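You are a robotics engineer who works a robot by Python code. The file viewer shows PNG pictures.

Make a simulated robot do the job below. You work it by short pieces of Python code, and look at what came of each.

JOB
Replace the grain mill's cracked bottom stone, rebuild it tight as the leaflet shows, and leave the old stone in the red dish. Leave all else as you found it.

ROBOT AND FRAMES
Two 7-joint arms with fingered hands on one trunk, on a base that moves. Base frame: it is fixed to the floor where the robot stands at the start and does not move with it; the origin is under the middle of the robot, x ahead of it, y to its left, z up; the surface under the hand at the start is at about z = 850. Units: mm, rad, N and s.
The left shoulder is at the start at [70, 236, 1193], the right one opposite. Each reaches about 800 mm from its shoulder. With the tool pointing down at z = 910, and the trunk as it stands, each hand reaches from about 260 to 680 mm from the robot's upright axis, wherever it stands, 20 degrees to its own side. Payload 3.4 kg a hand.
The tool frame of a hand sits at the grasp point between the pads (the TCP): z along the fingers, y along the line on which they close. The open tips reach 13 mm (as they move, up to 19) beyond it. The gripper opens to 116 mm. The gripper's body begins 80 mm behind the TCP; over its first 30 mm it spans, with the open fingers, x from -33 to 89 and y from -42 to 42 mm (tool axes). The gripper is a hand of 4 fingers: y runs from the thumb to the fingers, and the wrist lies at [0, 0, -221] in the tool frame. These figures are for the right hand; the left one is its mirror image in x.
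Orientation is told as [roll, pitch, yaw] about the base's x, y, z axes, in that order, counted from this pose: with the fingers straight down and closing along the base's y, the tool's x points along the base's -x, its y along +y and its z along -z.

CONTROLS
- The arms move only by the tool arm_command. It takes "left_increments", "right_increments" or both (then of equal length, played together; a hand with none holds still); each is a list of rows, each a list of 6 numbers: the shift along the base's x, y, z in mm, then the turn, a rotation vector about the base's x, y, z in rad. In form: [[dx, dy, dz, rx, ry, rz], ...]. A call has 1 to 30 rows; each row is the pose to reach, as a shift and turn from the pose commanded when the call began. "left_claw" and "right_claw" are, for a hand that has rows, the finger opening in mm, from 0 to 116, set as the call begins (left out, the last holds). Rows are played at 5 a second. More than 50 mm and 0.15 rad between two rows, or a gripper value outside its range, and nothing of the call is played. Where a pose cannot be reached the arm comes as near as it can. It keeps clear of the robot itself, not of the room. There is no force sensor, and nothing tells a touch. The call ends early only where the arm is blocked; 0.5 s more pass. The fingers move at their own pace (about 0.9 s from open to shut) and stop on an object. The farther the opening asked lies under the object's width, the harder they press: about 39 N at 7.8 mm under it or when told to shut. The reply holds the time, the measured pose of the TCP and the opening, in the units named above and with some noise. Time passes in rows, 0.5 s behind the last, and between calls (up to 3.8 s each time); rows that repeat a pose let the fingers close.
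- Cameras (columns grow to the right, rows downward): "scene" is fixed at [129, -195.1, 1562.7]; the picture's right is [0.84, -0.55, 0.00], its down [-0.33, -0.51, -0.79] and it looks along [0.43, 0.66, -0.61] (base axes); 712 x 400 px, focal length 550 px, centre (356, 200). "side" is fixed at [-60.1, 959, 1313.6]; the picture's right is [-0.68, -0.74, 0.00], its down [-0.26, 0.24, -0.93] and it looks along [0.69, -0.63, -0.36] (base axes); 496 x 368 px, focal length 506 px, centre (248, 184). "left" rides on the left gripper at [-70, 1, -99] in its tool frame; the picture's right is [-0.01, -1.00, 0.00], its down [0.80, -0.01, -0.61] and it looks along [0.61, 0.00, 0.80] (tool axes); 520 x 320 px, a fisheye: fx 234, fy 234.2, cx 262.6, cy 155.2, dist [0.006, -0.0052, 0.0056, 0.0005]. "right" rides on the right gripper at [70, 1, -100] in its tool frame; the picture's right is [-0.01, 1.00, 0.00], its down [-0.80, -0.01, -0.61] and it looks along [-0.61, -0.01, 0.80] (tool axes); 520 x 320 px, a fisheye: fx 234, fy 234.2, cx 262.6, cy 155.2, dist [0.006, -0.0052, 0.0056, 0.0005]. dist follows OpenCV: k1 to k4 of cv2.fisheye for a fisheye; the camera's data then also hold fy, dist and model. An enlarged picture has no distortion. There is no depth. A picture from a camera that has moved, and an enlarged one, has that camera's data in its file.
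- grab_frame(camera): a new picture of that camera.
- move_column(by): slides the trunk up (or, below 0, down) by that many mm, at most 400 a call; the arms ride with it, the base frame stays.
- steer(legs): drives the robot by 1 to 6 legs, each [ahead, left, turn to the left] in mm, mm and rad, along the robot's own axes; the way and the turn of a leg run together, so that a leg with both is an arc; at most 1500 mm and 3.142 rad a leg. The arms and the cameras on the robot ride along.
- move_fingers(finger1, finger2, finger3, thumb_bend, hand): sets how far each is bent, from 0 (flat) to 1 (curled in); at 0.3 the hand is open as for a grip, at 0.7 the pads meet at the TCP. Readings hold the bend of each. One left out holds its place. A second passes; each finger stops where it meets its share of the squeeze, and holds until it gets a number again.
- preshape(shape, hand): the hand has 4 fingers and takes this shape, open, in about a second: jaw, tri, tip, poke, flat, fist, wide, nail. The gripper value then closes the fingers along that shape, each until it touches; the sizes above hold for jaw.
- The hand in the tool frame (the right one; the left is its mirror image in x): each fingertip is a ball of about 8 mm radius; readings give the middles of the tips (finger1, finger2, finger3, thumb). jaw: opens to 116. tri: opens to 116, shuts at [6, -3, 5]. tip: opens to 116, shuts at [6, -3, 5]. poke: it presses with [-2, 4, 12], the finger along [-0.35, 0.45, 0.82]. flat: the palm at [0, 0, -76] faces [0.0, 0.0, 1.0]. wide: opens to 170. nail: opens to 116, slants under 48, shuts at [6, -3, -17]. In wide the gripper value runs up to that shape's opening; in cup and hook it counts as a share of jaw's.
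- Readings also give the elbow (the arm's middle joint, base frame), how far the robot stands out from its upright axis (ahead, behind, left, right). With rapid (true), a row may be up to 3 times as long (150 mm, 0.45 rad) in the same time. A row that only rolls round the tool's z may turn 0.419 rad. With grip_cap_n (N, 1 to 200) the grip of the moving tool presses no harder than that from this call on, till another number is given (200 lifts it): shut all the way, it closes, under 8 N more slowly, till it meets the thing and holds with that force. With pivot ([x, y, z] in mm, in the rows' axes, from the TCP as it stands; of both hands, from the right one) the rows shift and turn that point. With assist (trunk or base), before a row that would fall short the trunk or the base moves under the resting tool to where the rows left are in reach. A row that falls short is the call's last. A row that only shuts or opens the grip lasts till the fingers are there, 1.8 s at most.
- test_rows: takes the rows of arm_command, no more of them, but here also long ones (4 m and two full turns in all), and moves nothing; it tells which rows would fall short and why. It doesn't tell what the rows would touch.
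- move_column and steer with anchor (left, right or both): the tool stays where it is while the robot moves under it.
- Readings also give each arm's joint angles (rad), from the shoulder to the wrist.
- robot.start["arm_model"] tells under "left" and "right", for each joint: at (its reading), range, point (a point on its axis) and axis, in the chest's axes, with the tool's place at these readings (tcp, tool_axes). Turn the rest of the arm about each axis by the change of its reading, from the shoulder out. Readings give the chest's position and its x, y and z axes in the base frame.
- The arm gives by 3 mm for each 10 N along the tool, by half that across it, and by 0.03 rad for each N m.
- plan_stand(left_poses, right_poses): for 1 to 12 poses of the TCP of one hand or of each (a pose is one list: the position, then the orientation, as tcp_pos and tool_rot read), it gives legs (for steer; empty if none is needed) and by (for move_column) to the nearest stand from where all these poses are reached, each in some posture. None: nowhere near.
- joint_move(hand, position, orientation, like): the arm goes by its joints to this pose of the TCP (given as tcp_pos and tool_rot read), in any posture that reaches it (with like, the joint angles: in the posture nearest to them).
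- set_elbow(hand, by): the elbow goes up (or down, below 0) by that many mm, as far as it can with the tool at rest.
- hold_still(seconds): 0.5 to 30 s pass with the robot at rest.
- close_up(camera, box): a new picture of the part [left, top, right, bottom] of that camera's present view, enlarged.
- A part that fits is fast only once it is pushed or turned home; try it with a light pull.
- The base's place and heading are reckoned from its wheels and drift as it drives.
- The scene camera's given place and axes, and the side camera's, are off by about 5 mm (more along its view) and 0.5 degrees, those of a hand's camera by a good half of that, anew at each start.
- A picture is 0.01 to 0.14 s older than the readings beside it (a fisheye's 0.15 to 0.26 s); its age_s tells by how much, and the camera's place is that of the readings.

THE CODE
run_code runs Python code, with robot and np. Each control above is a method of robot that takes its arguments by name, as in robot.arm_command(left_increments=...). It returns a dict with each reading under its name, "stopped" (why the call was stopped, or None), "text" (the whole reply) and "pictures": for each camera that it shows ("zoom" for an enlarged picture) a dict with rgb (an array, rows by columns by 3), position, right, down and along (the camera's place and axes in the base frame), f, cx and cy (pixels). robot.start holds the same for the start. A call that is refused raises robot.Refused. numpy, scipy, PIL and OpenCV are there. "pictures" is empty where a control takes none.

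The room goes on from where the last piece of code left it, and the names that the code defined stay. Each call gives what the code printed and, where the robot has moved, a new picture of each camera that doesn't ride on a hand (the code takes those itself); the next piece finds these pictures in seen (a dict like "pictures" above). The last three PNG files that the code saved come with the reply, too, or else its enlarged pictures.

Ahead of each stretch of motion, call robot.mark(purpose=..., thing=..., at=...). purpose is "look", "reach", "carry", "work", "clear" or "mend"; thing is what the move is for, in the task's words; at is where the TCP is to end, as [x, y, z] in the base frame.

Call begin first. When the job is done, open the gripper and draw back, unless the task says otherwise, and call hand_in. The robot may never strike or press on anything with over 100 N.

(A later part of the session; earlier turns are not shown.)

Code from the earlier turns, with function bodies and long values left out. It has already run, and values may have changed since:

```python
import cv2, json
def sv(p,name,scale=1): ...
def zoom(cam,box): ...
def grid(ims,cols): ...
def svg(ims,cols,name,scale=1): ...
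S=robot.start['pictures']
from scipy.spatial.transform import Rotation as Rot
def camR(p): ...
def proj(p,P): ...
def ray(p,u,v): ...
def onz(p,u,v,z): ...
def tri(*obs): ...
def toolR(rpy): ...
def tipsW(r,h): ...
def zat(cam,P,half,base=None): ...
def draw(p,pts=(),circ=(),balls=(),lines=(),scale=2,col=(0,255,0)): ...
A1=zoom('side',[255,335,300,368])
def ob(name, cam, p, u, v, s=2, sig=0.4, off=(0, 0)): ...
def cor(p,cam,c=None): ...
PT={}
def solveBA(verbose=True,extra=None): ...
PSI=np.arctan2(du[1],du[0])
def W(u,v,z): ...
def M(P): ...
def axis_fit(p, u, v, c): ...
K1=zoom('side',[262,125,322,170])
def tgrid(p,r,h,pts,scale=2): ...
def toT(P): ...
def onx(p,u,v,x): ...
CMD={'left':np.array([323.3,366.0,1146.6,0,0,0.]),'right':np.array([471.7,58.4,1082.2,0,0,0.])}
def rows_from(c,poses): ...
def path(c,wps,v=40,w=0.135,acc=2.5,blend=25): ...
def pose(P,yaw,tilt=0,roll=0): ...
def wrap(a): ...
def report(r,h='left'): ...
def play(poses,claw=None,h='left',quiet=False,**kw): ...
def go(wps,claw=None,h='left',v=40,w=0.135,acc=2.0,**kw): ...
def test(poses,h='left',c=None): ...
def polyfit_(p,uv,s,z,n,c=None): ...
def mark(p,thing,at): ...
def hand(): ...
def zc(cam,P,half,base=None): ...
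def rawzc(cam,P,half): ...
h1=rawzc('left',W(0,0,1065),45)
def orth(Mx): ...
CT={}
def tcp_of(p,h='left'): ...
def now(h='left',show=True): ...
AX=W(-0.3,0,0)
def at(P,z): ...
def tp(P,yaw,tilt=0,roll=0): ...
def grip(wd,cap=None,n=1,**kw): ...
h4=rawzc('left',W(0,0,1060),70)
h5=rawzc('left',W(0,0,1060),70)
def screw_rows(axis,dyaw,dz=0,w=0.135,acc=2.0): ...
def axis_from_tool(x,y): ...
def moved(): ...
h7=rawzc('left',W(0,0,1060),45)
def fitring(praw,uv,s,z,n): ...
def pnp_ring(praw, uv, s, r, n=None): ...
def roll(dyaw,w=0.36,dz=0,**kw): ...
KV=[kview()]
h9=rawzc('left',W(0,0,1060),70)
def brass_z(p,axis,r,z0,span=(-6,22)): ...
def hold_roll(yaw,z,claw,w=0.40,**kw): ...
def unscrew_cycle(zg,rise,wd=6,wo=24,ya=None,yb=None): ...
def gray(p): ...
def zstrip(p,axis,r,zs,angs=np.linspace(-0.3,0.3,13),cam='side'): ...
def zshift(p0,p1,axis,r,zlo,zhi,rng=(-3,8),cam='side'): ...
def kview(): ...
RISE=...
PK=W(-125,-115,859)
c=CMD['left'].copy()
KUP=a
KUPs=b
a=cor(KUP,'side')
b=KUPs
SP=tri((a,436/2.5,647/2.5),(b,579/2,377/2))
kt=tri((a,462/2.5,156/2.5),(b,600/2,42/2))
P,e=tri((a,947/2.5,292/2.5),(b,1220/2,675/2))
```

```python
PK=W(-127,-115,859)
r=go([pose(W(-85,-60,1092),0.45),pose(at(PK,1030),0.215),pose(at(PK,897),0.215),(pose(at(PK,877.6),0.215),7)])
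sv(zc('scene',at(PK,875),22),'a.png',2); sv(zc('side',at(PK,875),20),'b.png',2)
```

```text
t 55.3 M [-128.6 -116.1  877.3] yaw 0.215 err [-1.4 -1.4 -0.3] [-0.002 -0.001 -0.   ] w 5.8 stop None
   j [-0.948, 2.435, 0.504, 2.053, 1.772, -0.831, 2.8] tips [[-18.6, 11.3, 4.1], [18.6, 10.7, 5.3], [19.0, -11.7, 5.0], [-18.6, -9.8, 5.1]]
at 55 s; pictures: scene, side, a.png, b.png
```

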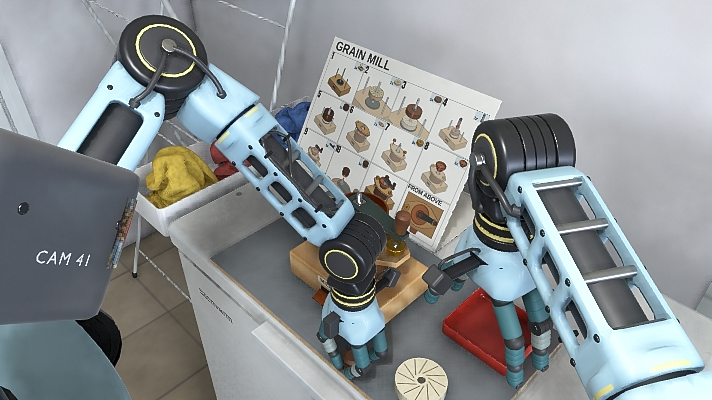

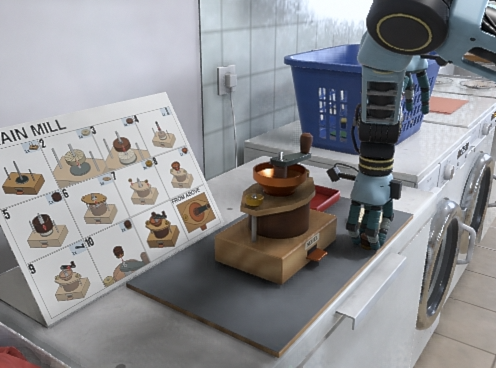

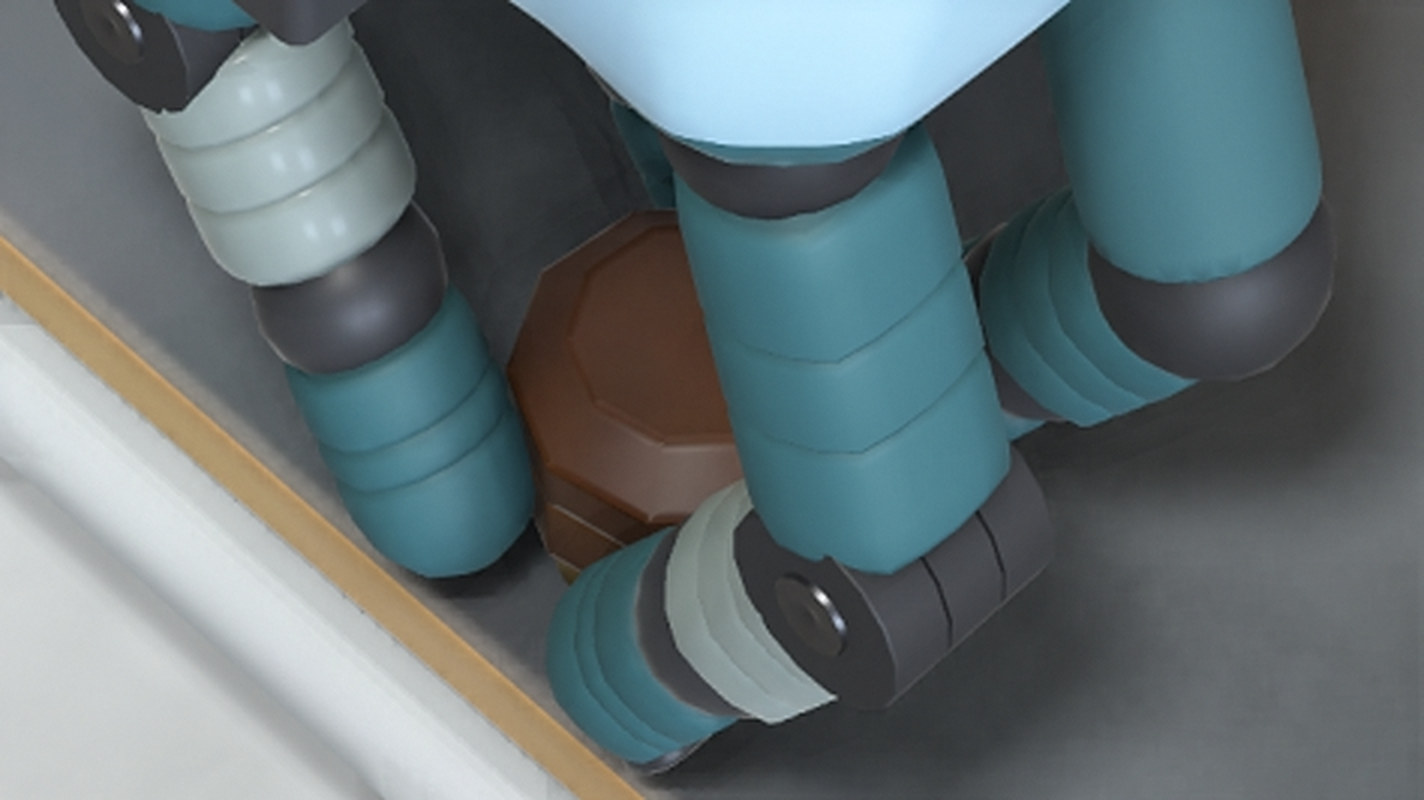

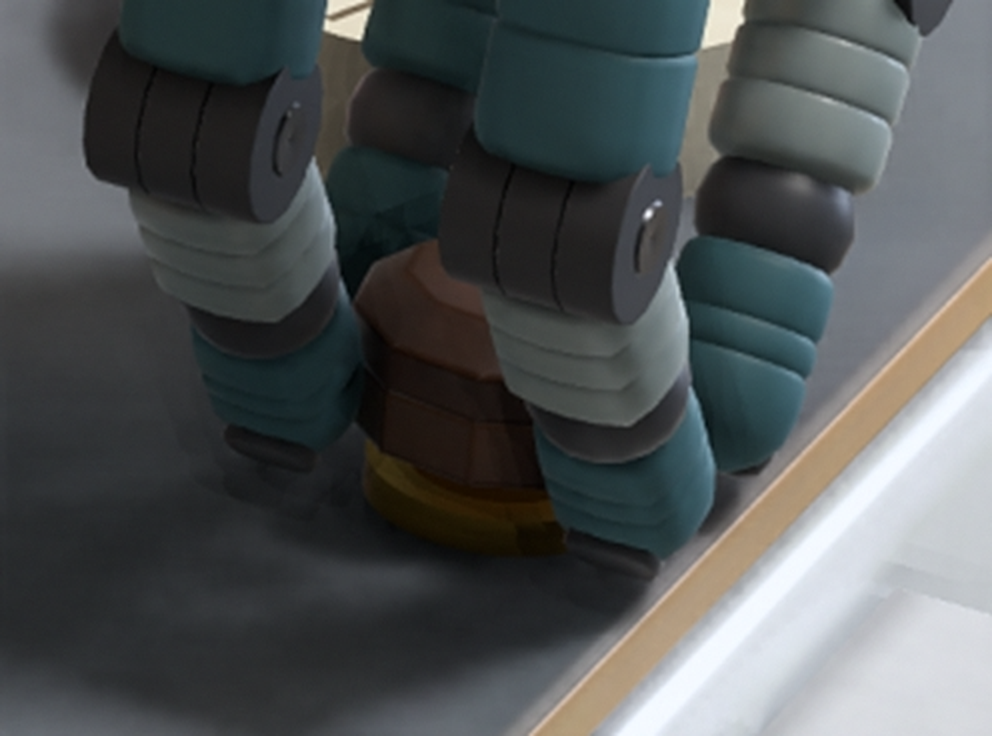

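```python
PARK={'knob':CMD['left'].copy()}
YC=PSI-np.pi/2
mark('clear','let go of the knob',at(PK,960))
c=CMD['left'].copy()
play([c],claw=30,quiet=True)
mark('reach','crank',W(0,-40,1040))
r=go([pose(at(PK,925),0.215),pose(W(-125,-100,1075),-0.4),pose(W(-60,-55,1108),-1.0,-0.08),pose(W(0,-44,1095),YC,-0.12),pose(W(0,-43,1068),YC,-0.12)],claw=46)
now()
h10=rawzc('left',W(0,-30,1036),100); sv({'rgb':draw(cor(h10,'left'),pts=[SP[0]],scale=2.5)},'a.png')
s10=zoom('side',[258,125,328,177]); sv(s10,'b.png',2.5)
c10=zc('scene',W(0,-35,1040),30); sv(c10,'c.png',2)
```

```text
t 60.0 M [  -3.6  -44.4 1067.6] yaw -1.355 err [-3.3 -2.2 -0.4] [-0.003  0.004  0.002] w 46.1 stop None
   j [-0.836, 2.368, 0.801, 1.496, 2.0, -1.504, 0.709] tips [[-18.9, 30.8, 4.5], [18.5, 30.9, 5.5], [19.6, -31.3, 4.7], [-19.1, -31.0, 4.4]]
now M [   8.1  -56.6 1056.3] err [ 10.8 -11.6 -11.7] [-0.119 -0.144 -0.007]
at 60 s; pictures: scene, side, a.png, b.png, c.png
```

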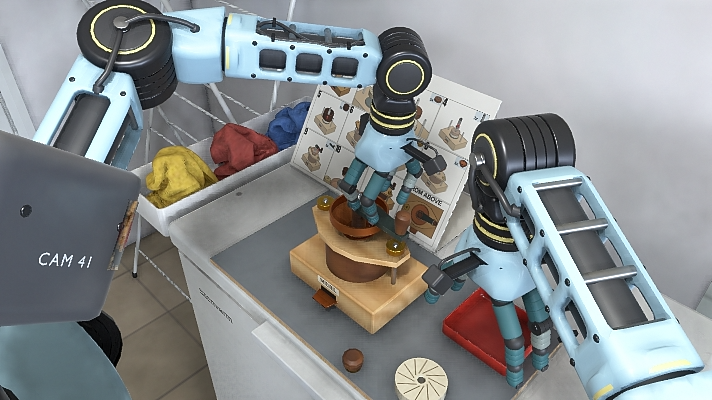

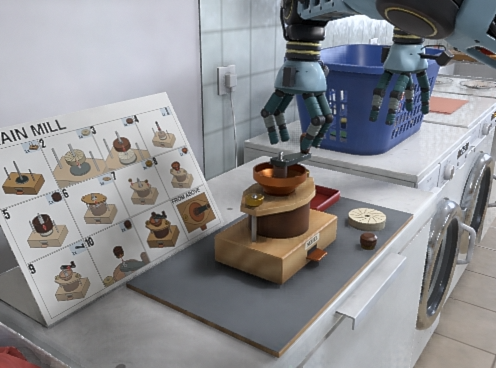

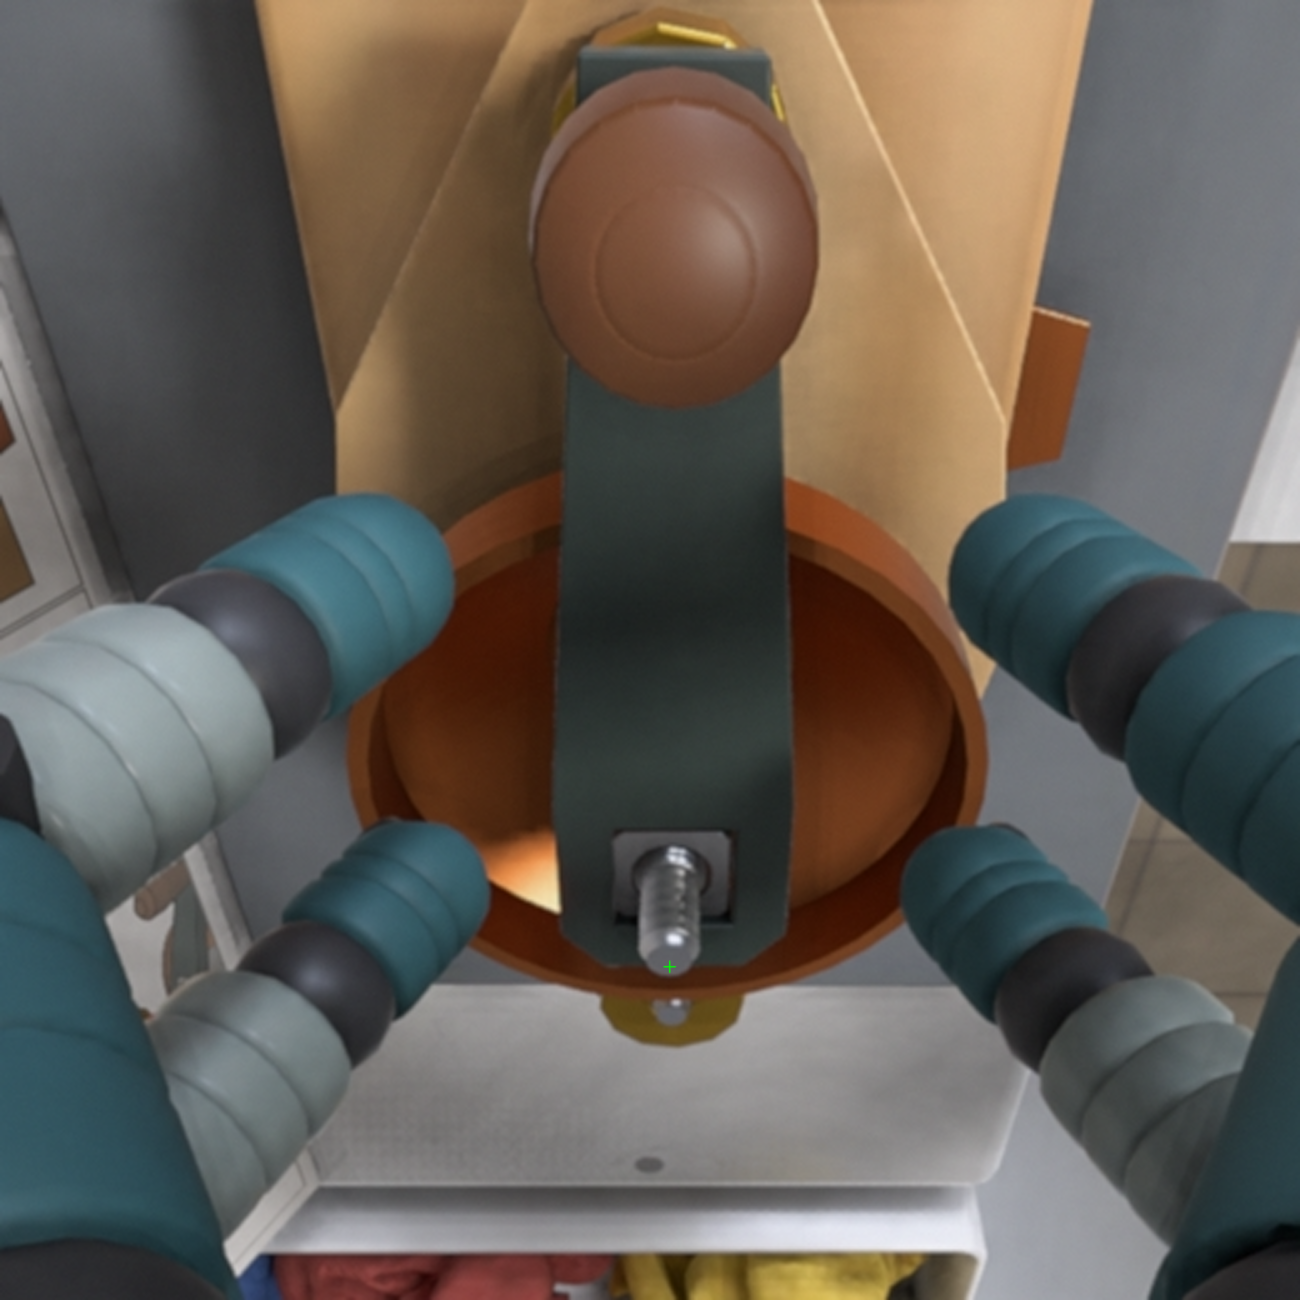

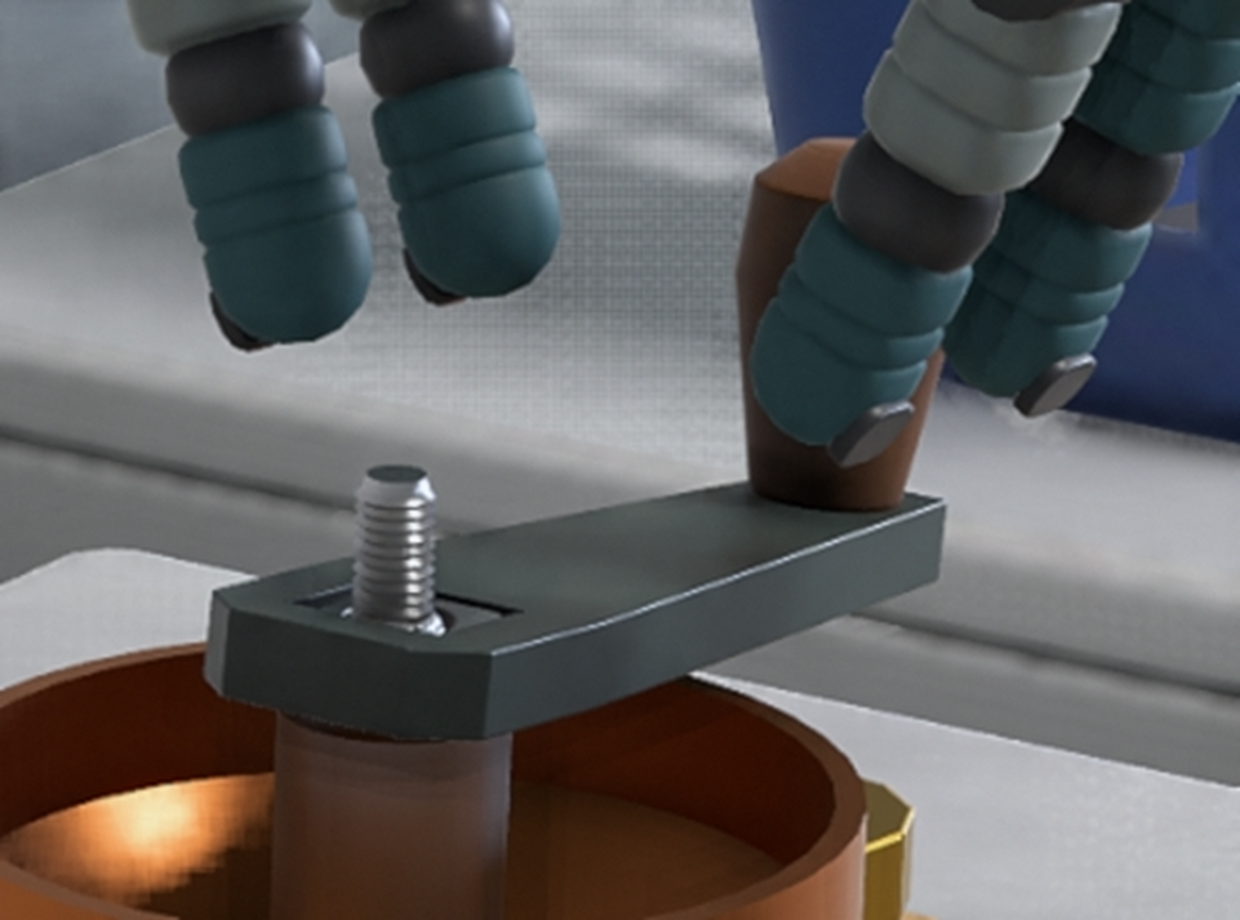

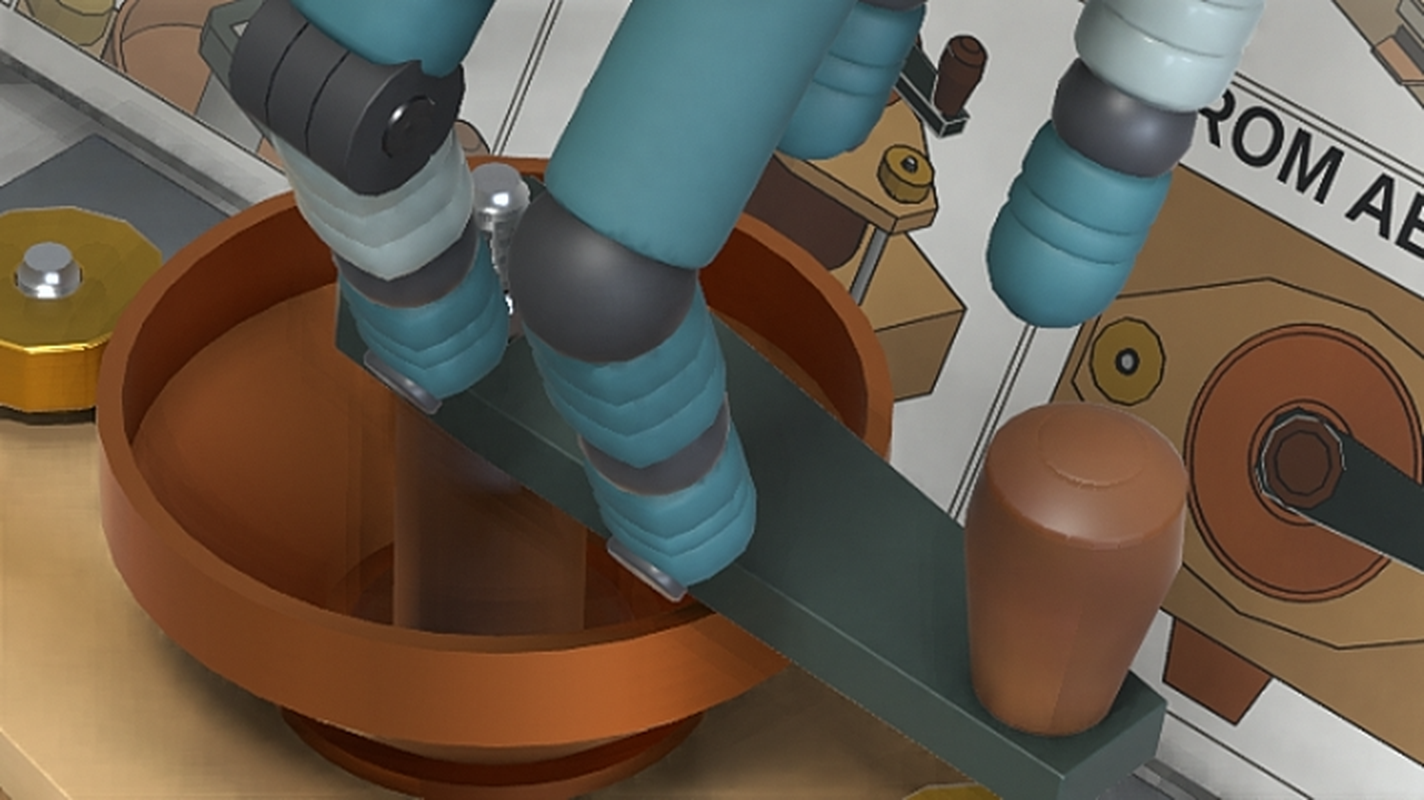

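```python
def tcp_of(p,h='left'):
    Rt=orth(camR(p)).T@CT[h][1]; return p['position']-Rt@CT[h][0],Rt
now()
for nm,p in (('h1',h1),('h4',h4),('h5',h5),('h7',h7),('h9',h9)): print(nm,M(tcp_of(p)[0]).round(1))
q10=cor(h10,'left'); t10=cor(s10,'side')
for n,x,y in [('crB front',(771,54),(945,501)),('hole FR',(735,830),(524,610)),('hole BL',(613,925),(293,603))]:
    P,e=tri((q10,x[0]/2.5,x[1]/2.5),(t10,y[0]/2.5,y[1]/2.5)); print(n,M(P),e)
P,e=tri((t10,945/2.5,501/2.5),(c10,1063/2,775/2)); print('crB',M(P),e)
P,e=tri((t10,940/2.5,578/2.5),(c10,1061/2,839/2)); print('crB low (guess)',M(P),e)
P,e=tri((t10,493/2.5,652/2.5),(c10,337/2,284/2)); print('crA',M(P),e)
print('crB back',M(onz(c10,1165/2,702/2,1029)))
print('thick',M(tri((t10,489/2.5,737/2.5),(c10,335/2,348/2))[0]))
```

```text
now M [  -3.5  -42.7 1066.7] err [-3.5 -0.5 -1.3] [-0.002  0.001  0.   ]
h1 [  -0.3   -2.  1092.9]
h4 [  -0.4    1.  1058.1]
h5 [  -0.5    1.4 1058.1]
h7 [  -1.6    0.5 1060.1]
h9 [   0.5   -3.6 1058.8]
crB front [  -9.896  -96.389 1028.1  ] [0.2 0.2]
hole FR [  -9.123  -10.98  1039.   ] [0.1 0.1]
hole BL [   7.311    5.181 1040.9  ] [0.1 0.1]
crB [  -9.429  -96.593 1028.1  ] [0.1 0.1]
crB low (guess) [  -9.319  -97.027 1019.2  ] [0.2 0.2]
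crA [ -17.224    8.604 1042.   ] [0.5 0.5]
crB back [   6.946  -97.235 1029.   ]
thick [ -17.322    8.625 1033.1  ]
at 60 s; pictures: none, as the robot has not moved
```

```python
r=go([pose(W(1.2,-42,1038.0),YC,-0.131)],v=12)
Pn,Rn=now()
def crank_lines(Pc,Rc):
    o=np.array([[-16,11,0],[-16,-10,0],[-9,-94.4,0],[9,-94.4,0],[16,-10,0],[16,11,0],[10,17,0],[-10,17,0],[-16,11,0]],float)
    return [Pc+o@Rc.T,Pc+(o-[0,0,9])@Rc.T]
h11=rawzc('left',W(0,-30,1036),100); sv({'rgb':draw(cor(h11,'left'),pts=[SP[0]],scale=2.5)},'a.png')
s11=zoom('side',[258,125,328,177]); T=tipsW(r,'left'); sv({'rgb':draw(cor(s11,'side'),balls=[(t,8) for t in T],scale=2.5)},'b.png')
print([M(t).round(1) for t in T])
```

```text
t 61.3 M [   0.8  -43.4 1037.8] yaw -1.355 err [-0.1 -1.5 -0.2] [0.003 0.003 0.004] w 46.1 stop None
   j [-0.883, 2.374, 0.777, 1.506, 1.969, -1.443, 0.724] tips [[-18.9, 30.8, 4.5], [18.5, 30.9, 5.5], [19.6, -31.3, 4.7], [-19.1, -31.0, 4.4]]
now M [  -0.1  -43.2 1038.3] err [-1.  -1.5  0.3] [0.004 0.001 0.001]
[array([  31.6,  -61.5, 1030.7]), array([  31.6,  -24.3, 1034.8]), array([ -30.6,  -23.5, 1035.8]), array([ -30.2,  -61.9, 1030.9])]
at 61 s; pictures: scene, side, a.png, b.png
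```

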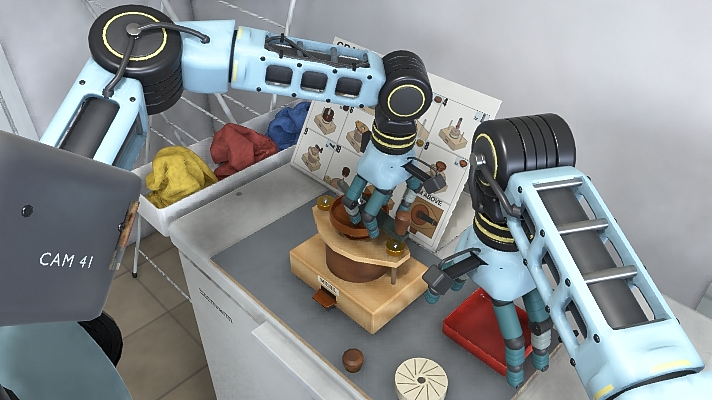

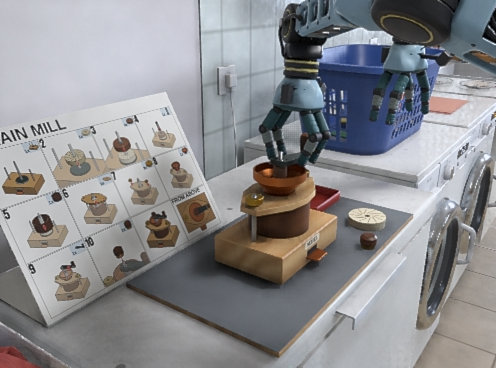

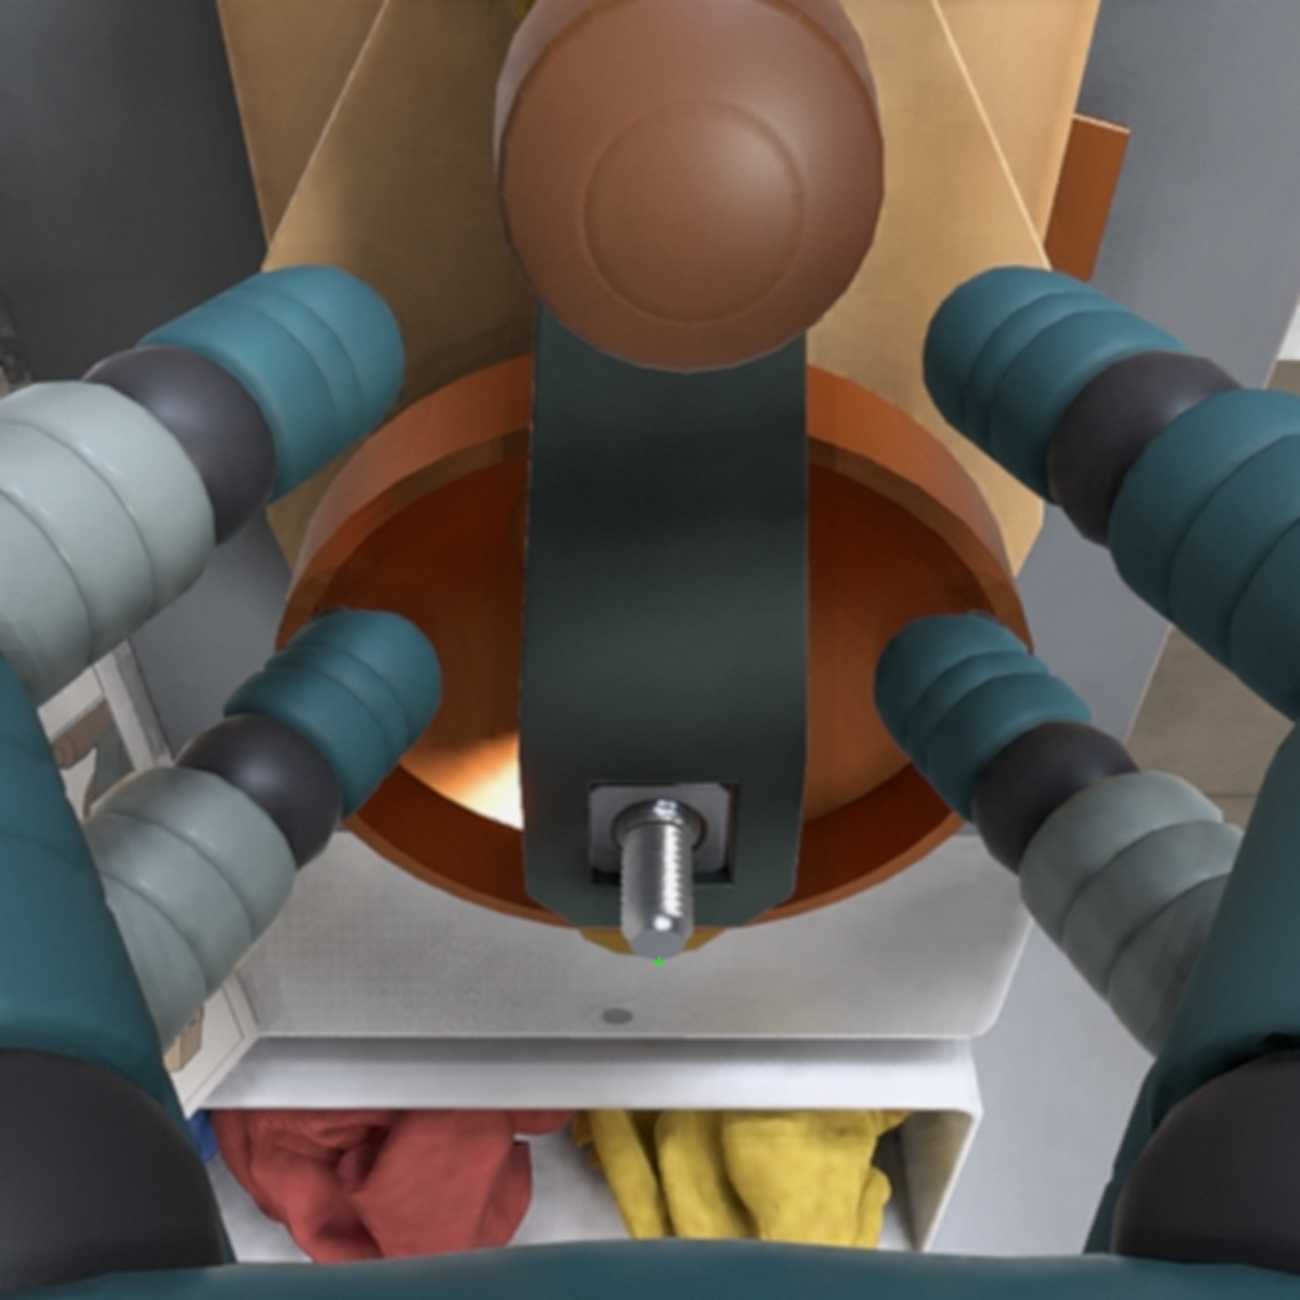

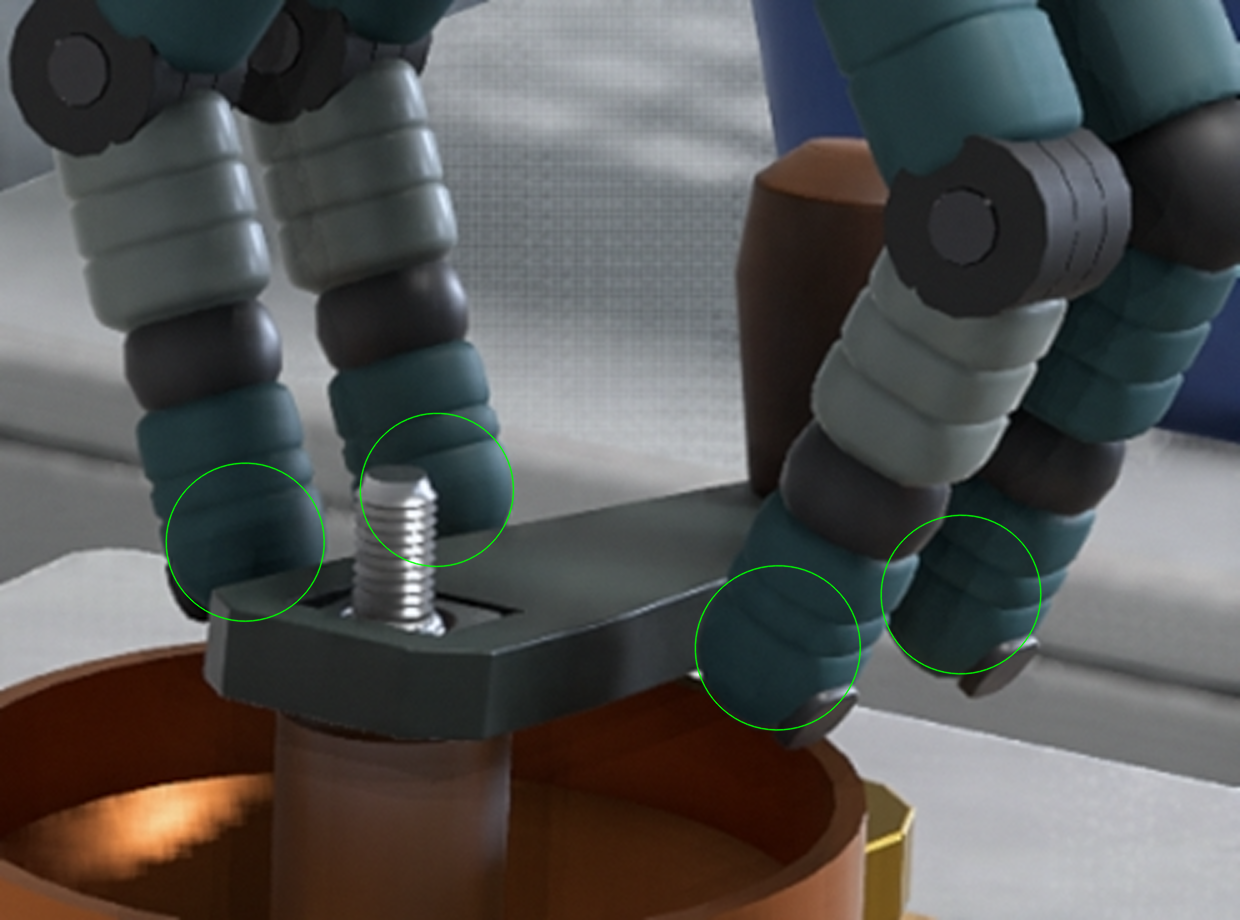

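```python
r=grip(0,cap=20)
def about(c,piv,yaw,tilt,shift=(0,0,0),roll=0):
    e=pose([0,0,0],yaw,tilt,roll); dR=Rot.from_euler('xyz',e[3:])*Rot.from_euler('xyz',c[3:]).inv()
    e[:3]=np.array(piv)+dR.apply(c[:3]-piv)+shift; return e
c=CMD['left'].copy(); piv=W(1.2,-1.5,1035.5)
e=about(c,piv,YC,0,(0,0,1.5)); e2=e.copy(); e2[2]+=30
mark('carry','crank off the spindle',e2)
r=go([(e,2.5),(e2,7)],w=0.05)
CRANK_UP=CMD['left'].copy()
s12=zoom('side',[258,120,328,172]); sv(s12,'a.png',2.5)
c12=zc('scene',W(0,-35,1055),30); sv(c12,'b.png',2)
h12=rawzc('left',W(0,-20,1066),80); sv(h12,'c.png',2.5)
```

```text
t 62.9 M [   1.   -43.2 1037.7] yaw -1.355 err [ 0.1 -1.2 -0.3] [0.004 0.001 0.003] w 22.1 stop None
   j [-0.883, 2.375, 0.777, 1.506, 1.969, -1.442, 0.724] tips [[-19.4, 18.5, 4.1], [18.6, 20.3, 4.4], [18.8, -20.5, 4.7], [-18.4, -15.7, 3.3]]
t 65.6 M [  -0.1  -44.1 1075.5] yaw -1.355 err [-0.7 -3.   0.7] [0.001 0.005 0.002] w 22.4 stop None
   j [-0.827, 2.3, 0.82, 1.478, 2.049, -1.482, 0.649] tips [[-19.4, 18.5, 4.1], [18.6, 20.3, 4.4], [18.8, -20.5, 4.7], [-18.4, -15.7, 3.3]]
at 66 s; pictures: scene, side, a.png, b.png, c.png
```

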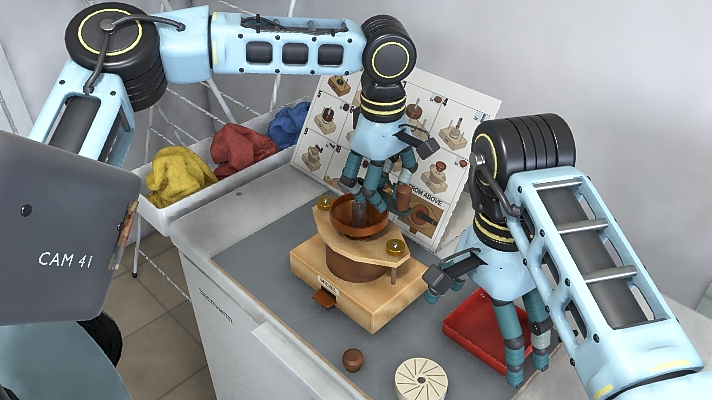

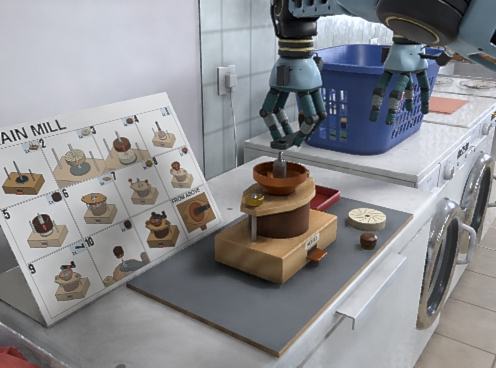

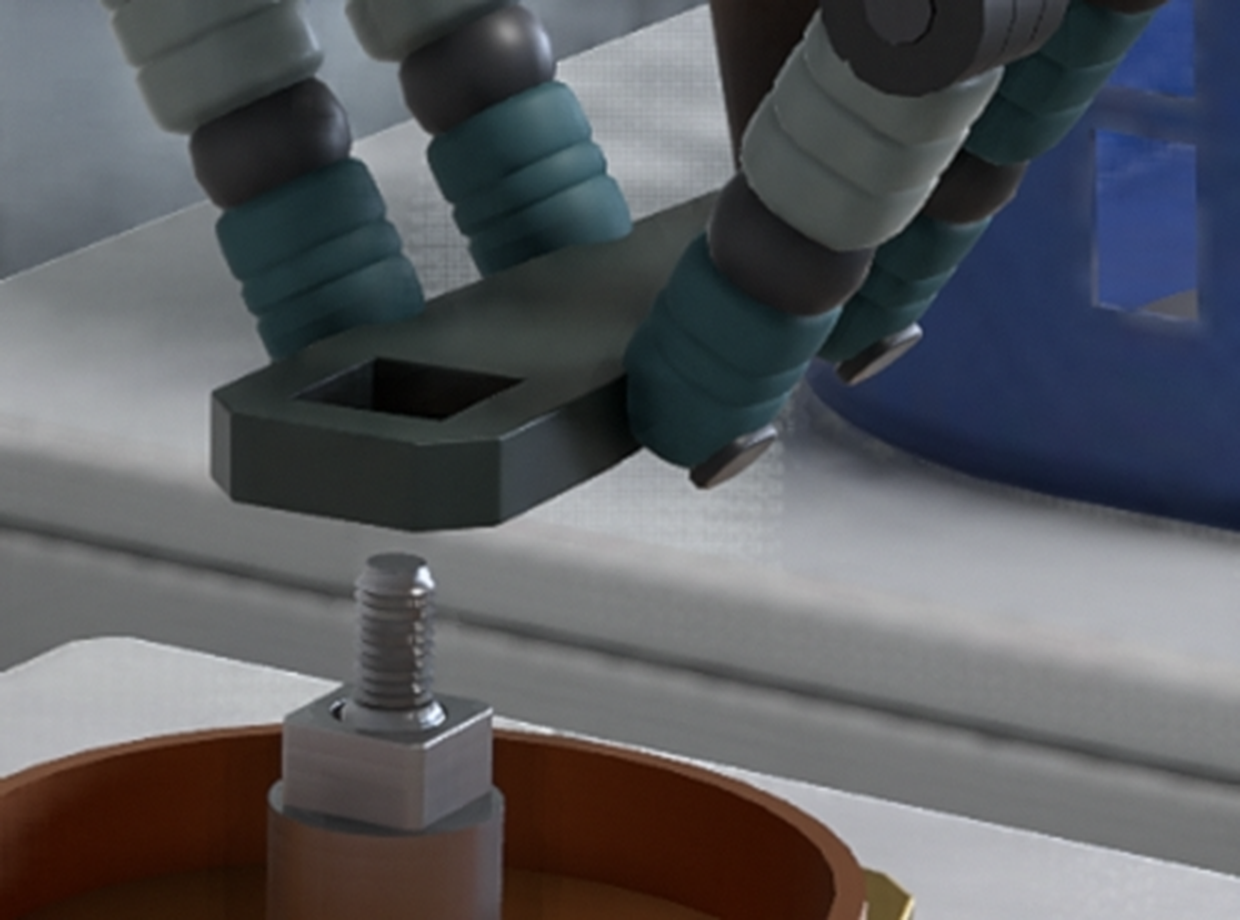

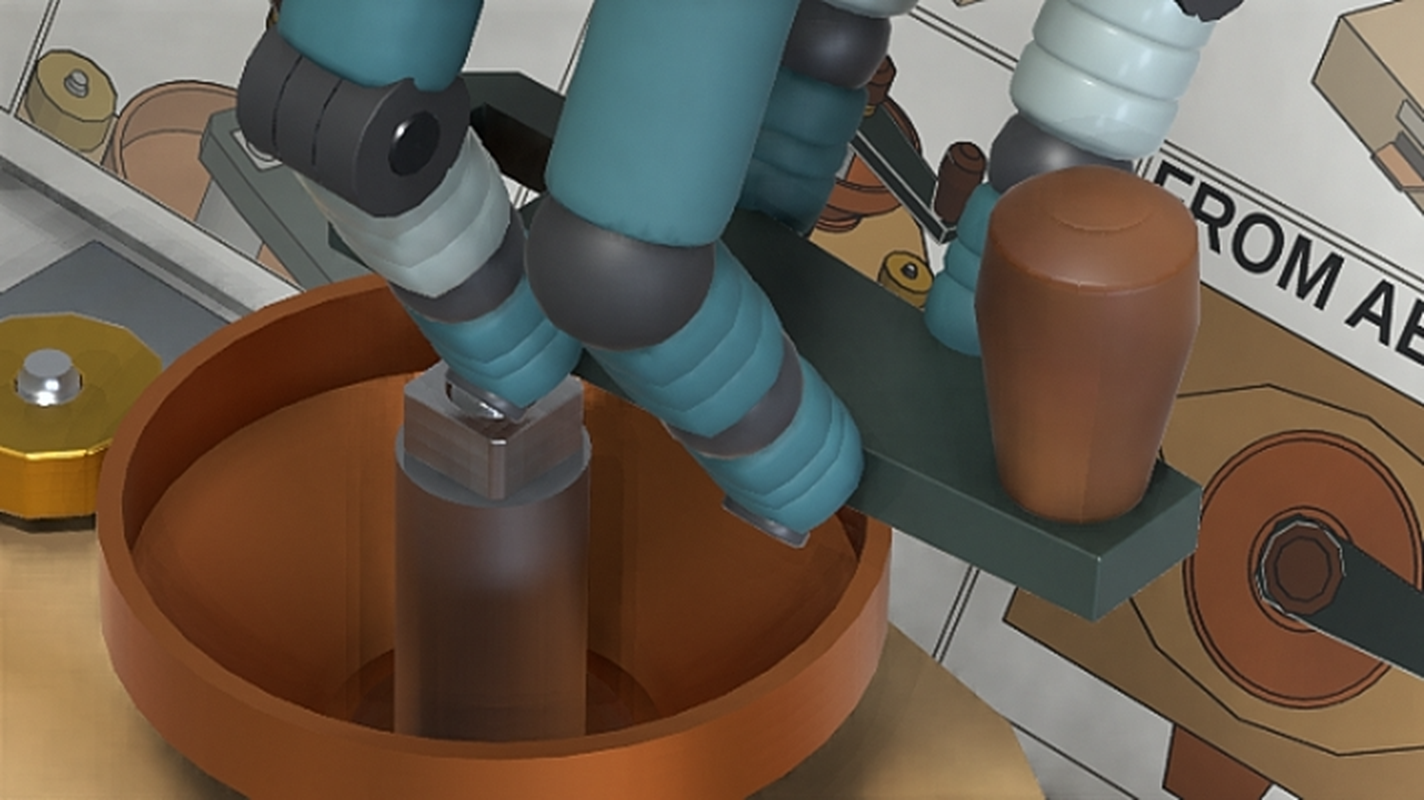

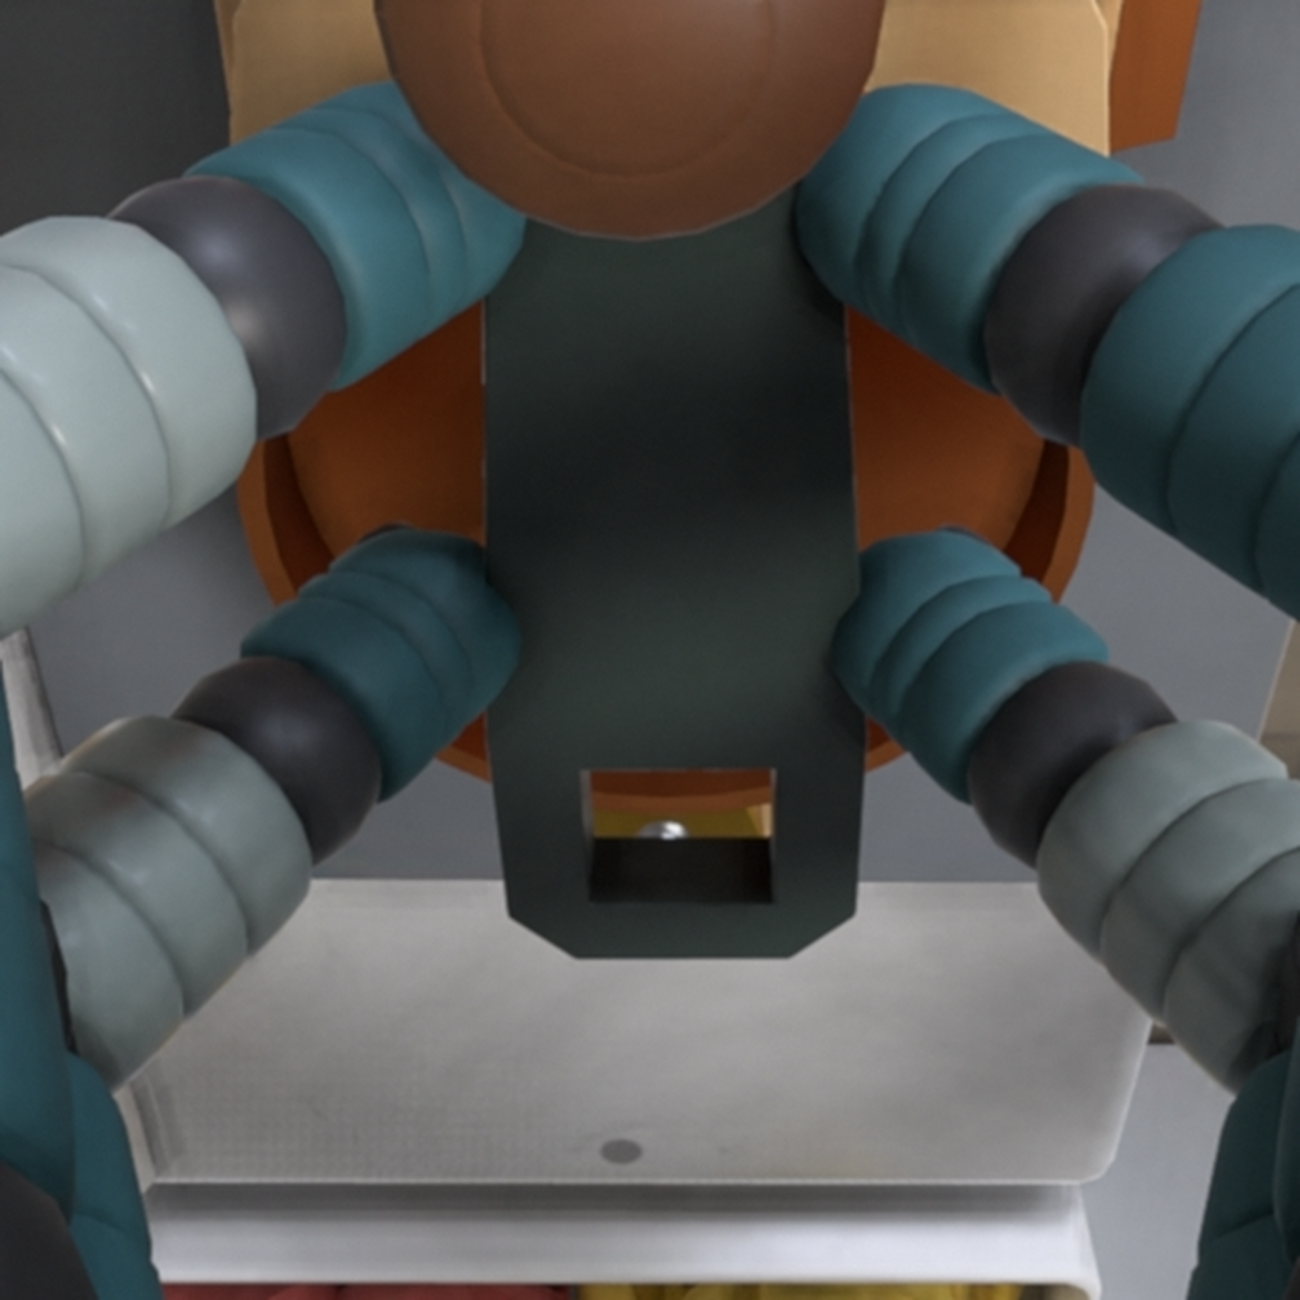

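```python
t12=cor(s12,'side'); q12=cor(h12,'left')
for n,x,y in [('hole FR',(776,768),(524,379)),('hole FL',(773,903),(443,419)),('hole BL',(589,903),(293,399)),('hole BR',(582,769),(378,358)),('crA',(856,914),(499,439))]:
    P,e=tri((q12,x[0]/2.5,x[1]/2.5),(t12,y[0]/2.5,y[1]/2.5)); print(n,M(P),e)
P,e=tri((t12,378/2.5,358/2.5),(c12,484/2,102/2)); print('hole BR (fixed cams)',M(P),e)
P,e=tri((t12,499/2.5,524/2.5),(c12,329/2,243/2)); print('crA low (fixed cams)',M(P),e)
rr=rawzc('right',W(0,-85,1072),18); sv(rr,'a.png',2)
for n,x,y in [('sq FL',(404,390),(424,744)),('sq FR',(497,442),(493,707)),('sq FR low',(497,499),(491,789))]:
    P,e=tri((c12,x[0]/2,x[1]/2),(t12,y[0]/2.5,y[1]/2.5)); print(n,M(P),e)
print('end corner',M(onz(c12,1099/2,559/2,1072.5)),M(onz(c12,1200/2,488/2,1072.5)))
print(M(CMD['left'][:3]))
print('washer top z: spot',tri((q12,621/2.5,1151/2.5),(cor(S['scene'],'scene'),240.5,193))[0])
```

```text
hole FR [  -9.419   -9.994 1071.4  ] [0.6 0.6]
hole FL [ -10.047    6.317 1071.5  ] [0.4 0.4]
hole BL [   6.307    7.141 1070.9  ] [0.4 0.4]
hole BR [   6.718   -9.225 1070.9  ] [0.6 0.6]
crA [ -17.429    8.137 1071.3  ] [0.5 0.5]
hole BR (fixed cams) [   0.582    2.968 1076.   ] [1.1 1.1]
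crA low (fixed cams) [ -17.627    9.102 1063.5  ] [0.1 0.1]
sq FL [  -8.42     6.268 1038.9  ] [0.1 0.1]
sq FR [  -7.441   -7.97  1038.7  ] [0.1 0.1]
sq FR low [  -7.462   -8.068 1030.2  ] [0.1 0.1]
end corner [  -7.641  -96.799 1072.5  ] [   9.182  -96.547 1072.5  ]
[   1.2    -41.326 1074.769]
washer top z: spot [443.3 723.5 853.4]
at 66 s; pictures: a.png
```

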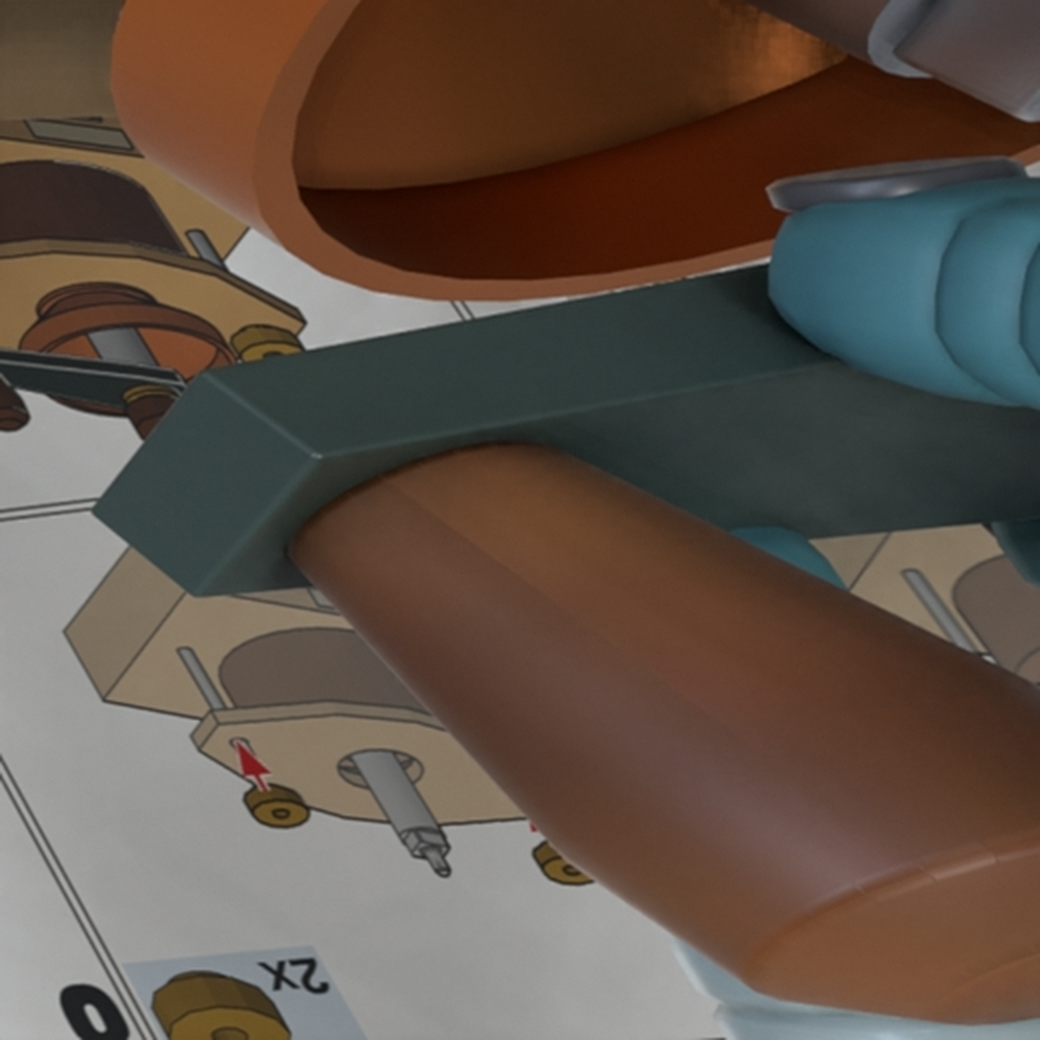

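```python
a1=cor(A1,'side'); d=ray(a1,396/1.5,388/1.5); t=((PT['matFL'][:2]-a1['position'][:2])@d[:2])/(d[:2]@d[:2]); ZW=(a1['position']+t*d)[2]; print('washer z',ZW,PT['matFL'])
PC=W(-22,300,850)
mark('carry','crank to a free place on the washer',at(PC,862))
r=go([pose(W(-5,20,1088),YC),pose(W(-18,215,1060),YC),pose(at(PC,960),YC),pose(at(PC,885),YC),(pose(at(PC,863.2),YC),7)])
h13=hand(); sv(h13,'a.png',2.5)
sv(zc('scene',at(PC,865),28),'b.png',2)
```

```text
washer z 850.9369206707956 [313.75  562.108 859.371]
t 70.0 M [-24.  298.3 871.2] yaw -1.355 err [-1.6 -2.   8. ] [ 0.003 -0.003 -0.002] w 22.4 stop None
   j [-1.14, 2.189, -0.068, 0.85, 2.806, -0.995, -0.525] tips [[-19.4, 18.5, 4.1], [18.6, 20.3, 4.4], [18.8, -19.5, 4.4], [-18.4, -15.7, 3.3]]
at 70 s; pictures: scene, side, a.png, b.png
```

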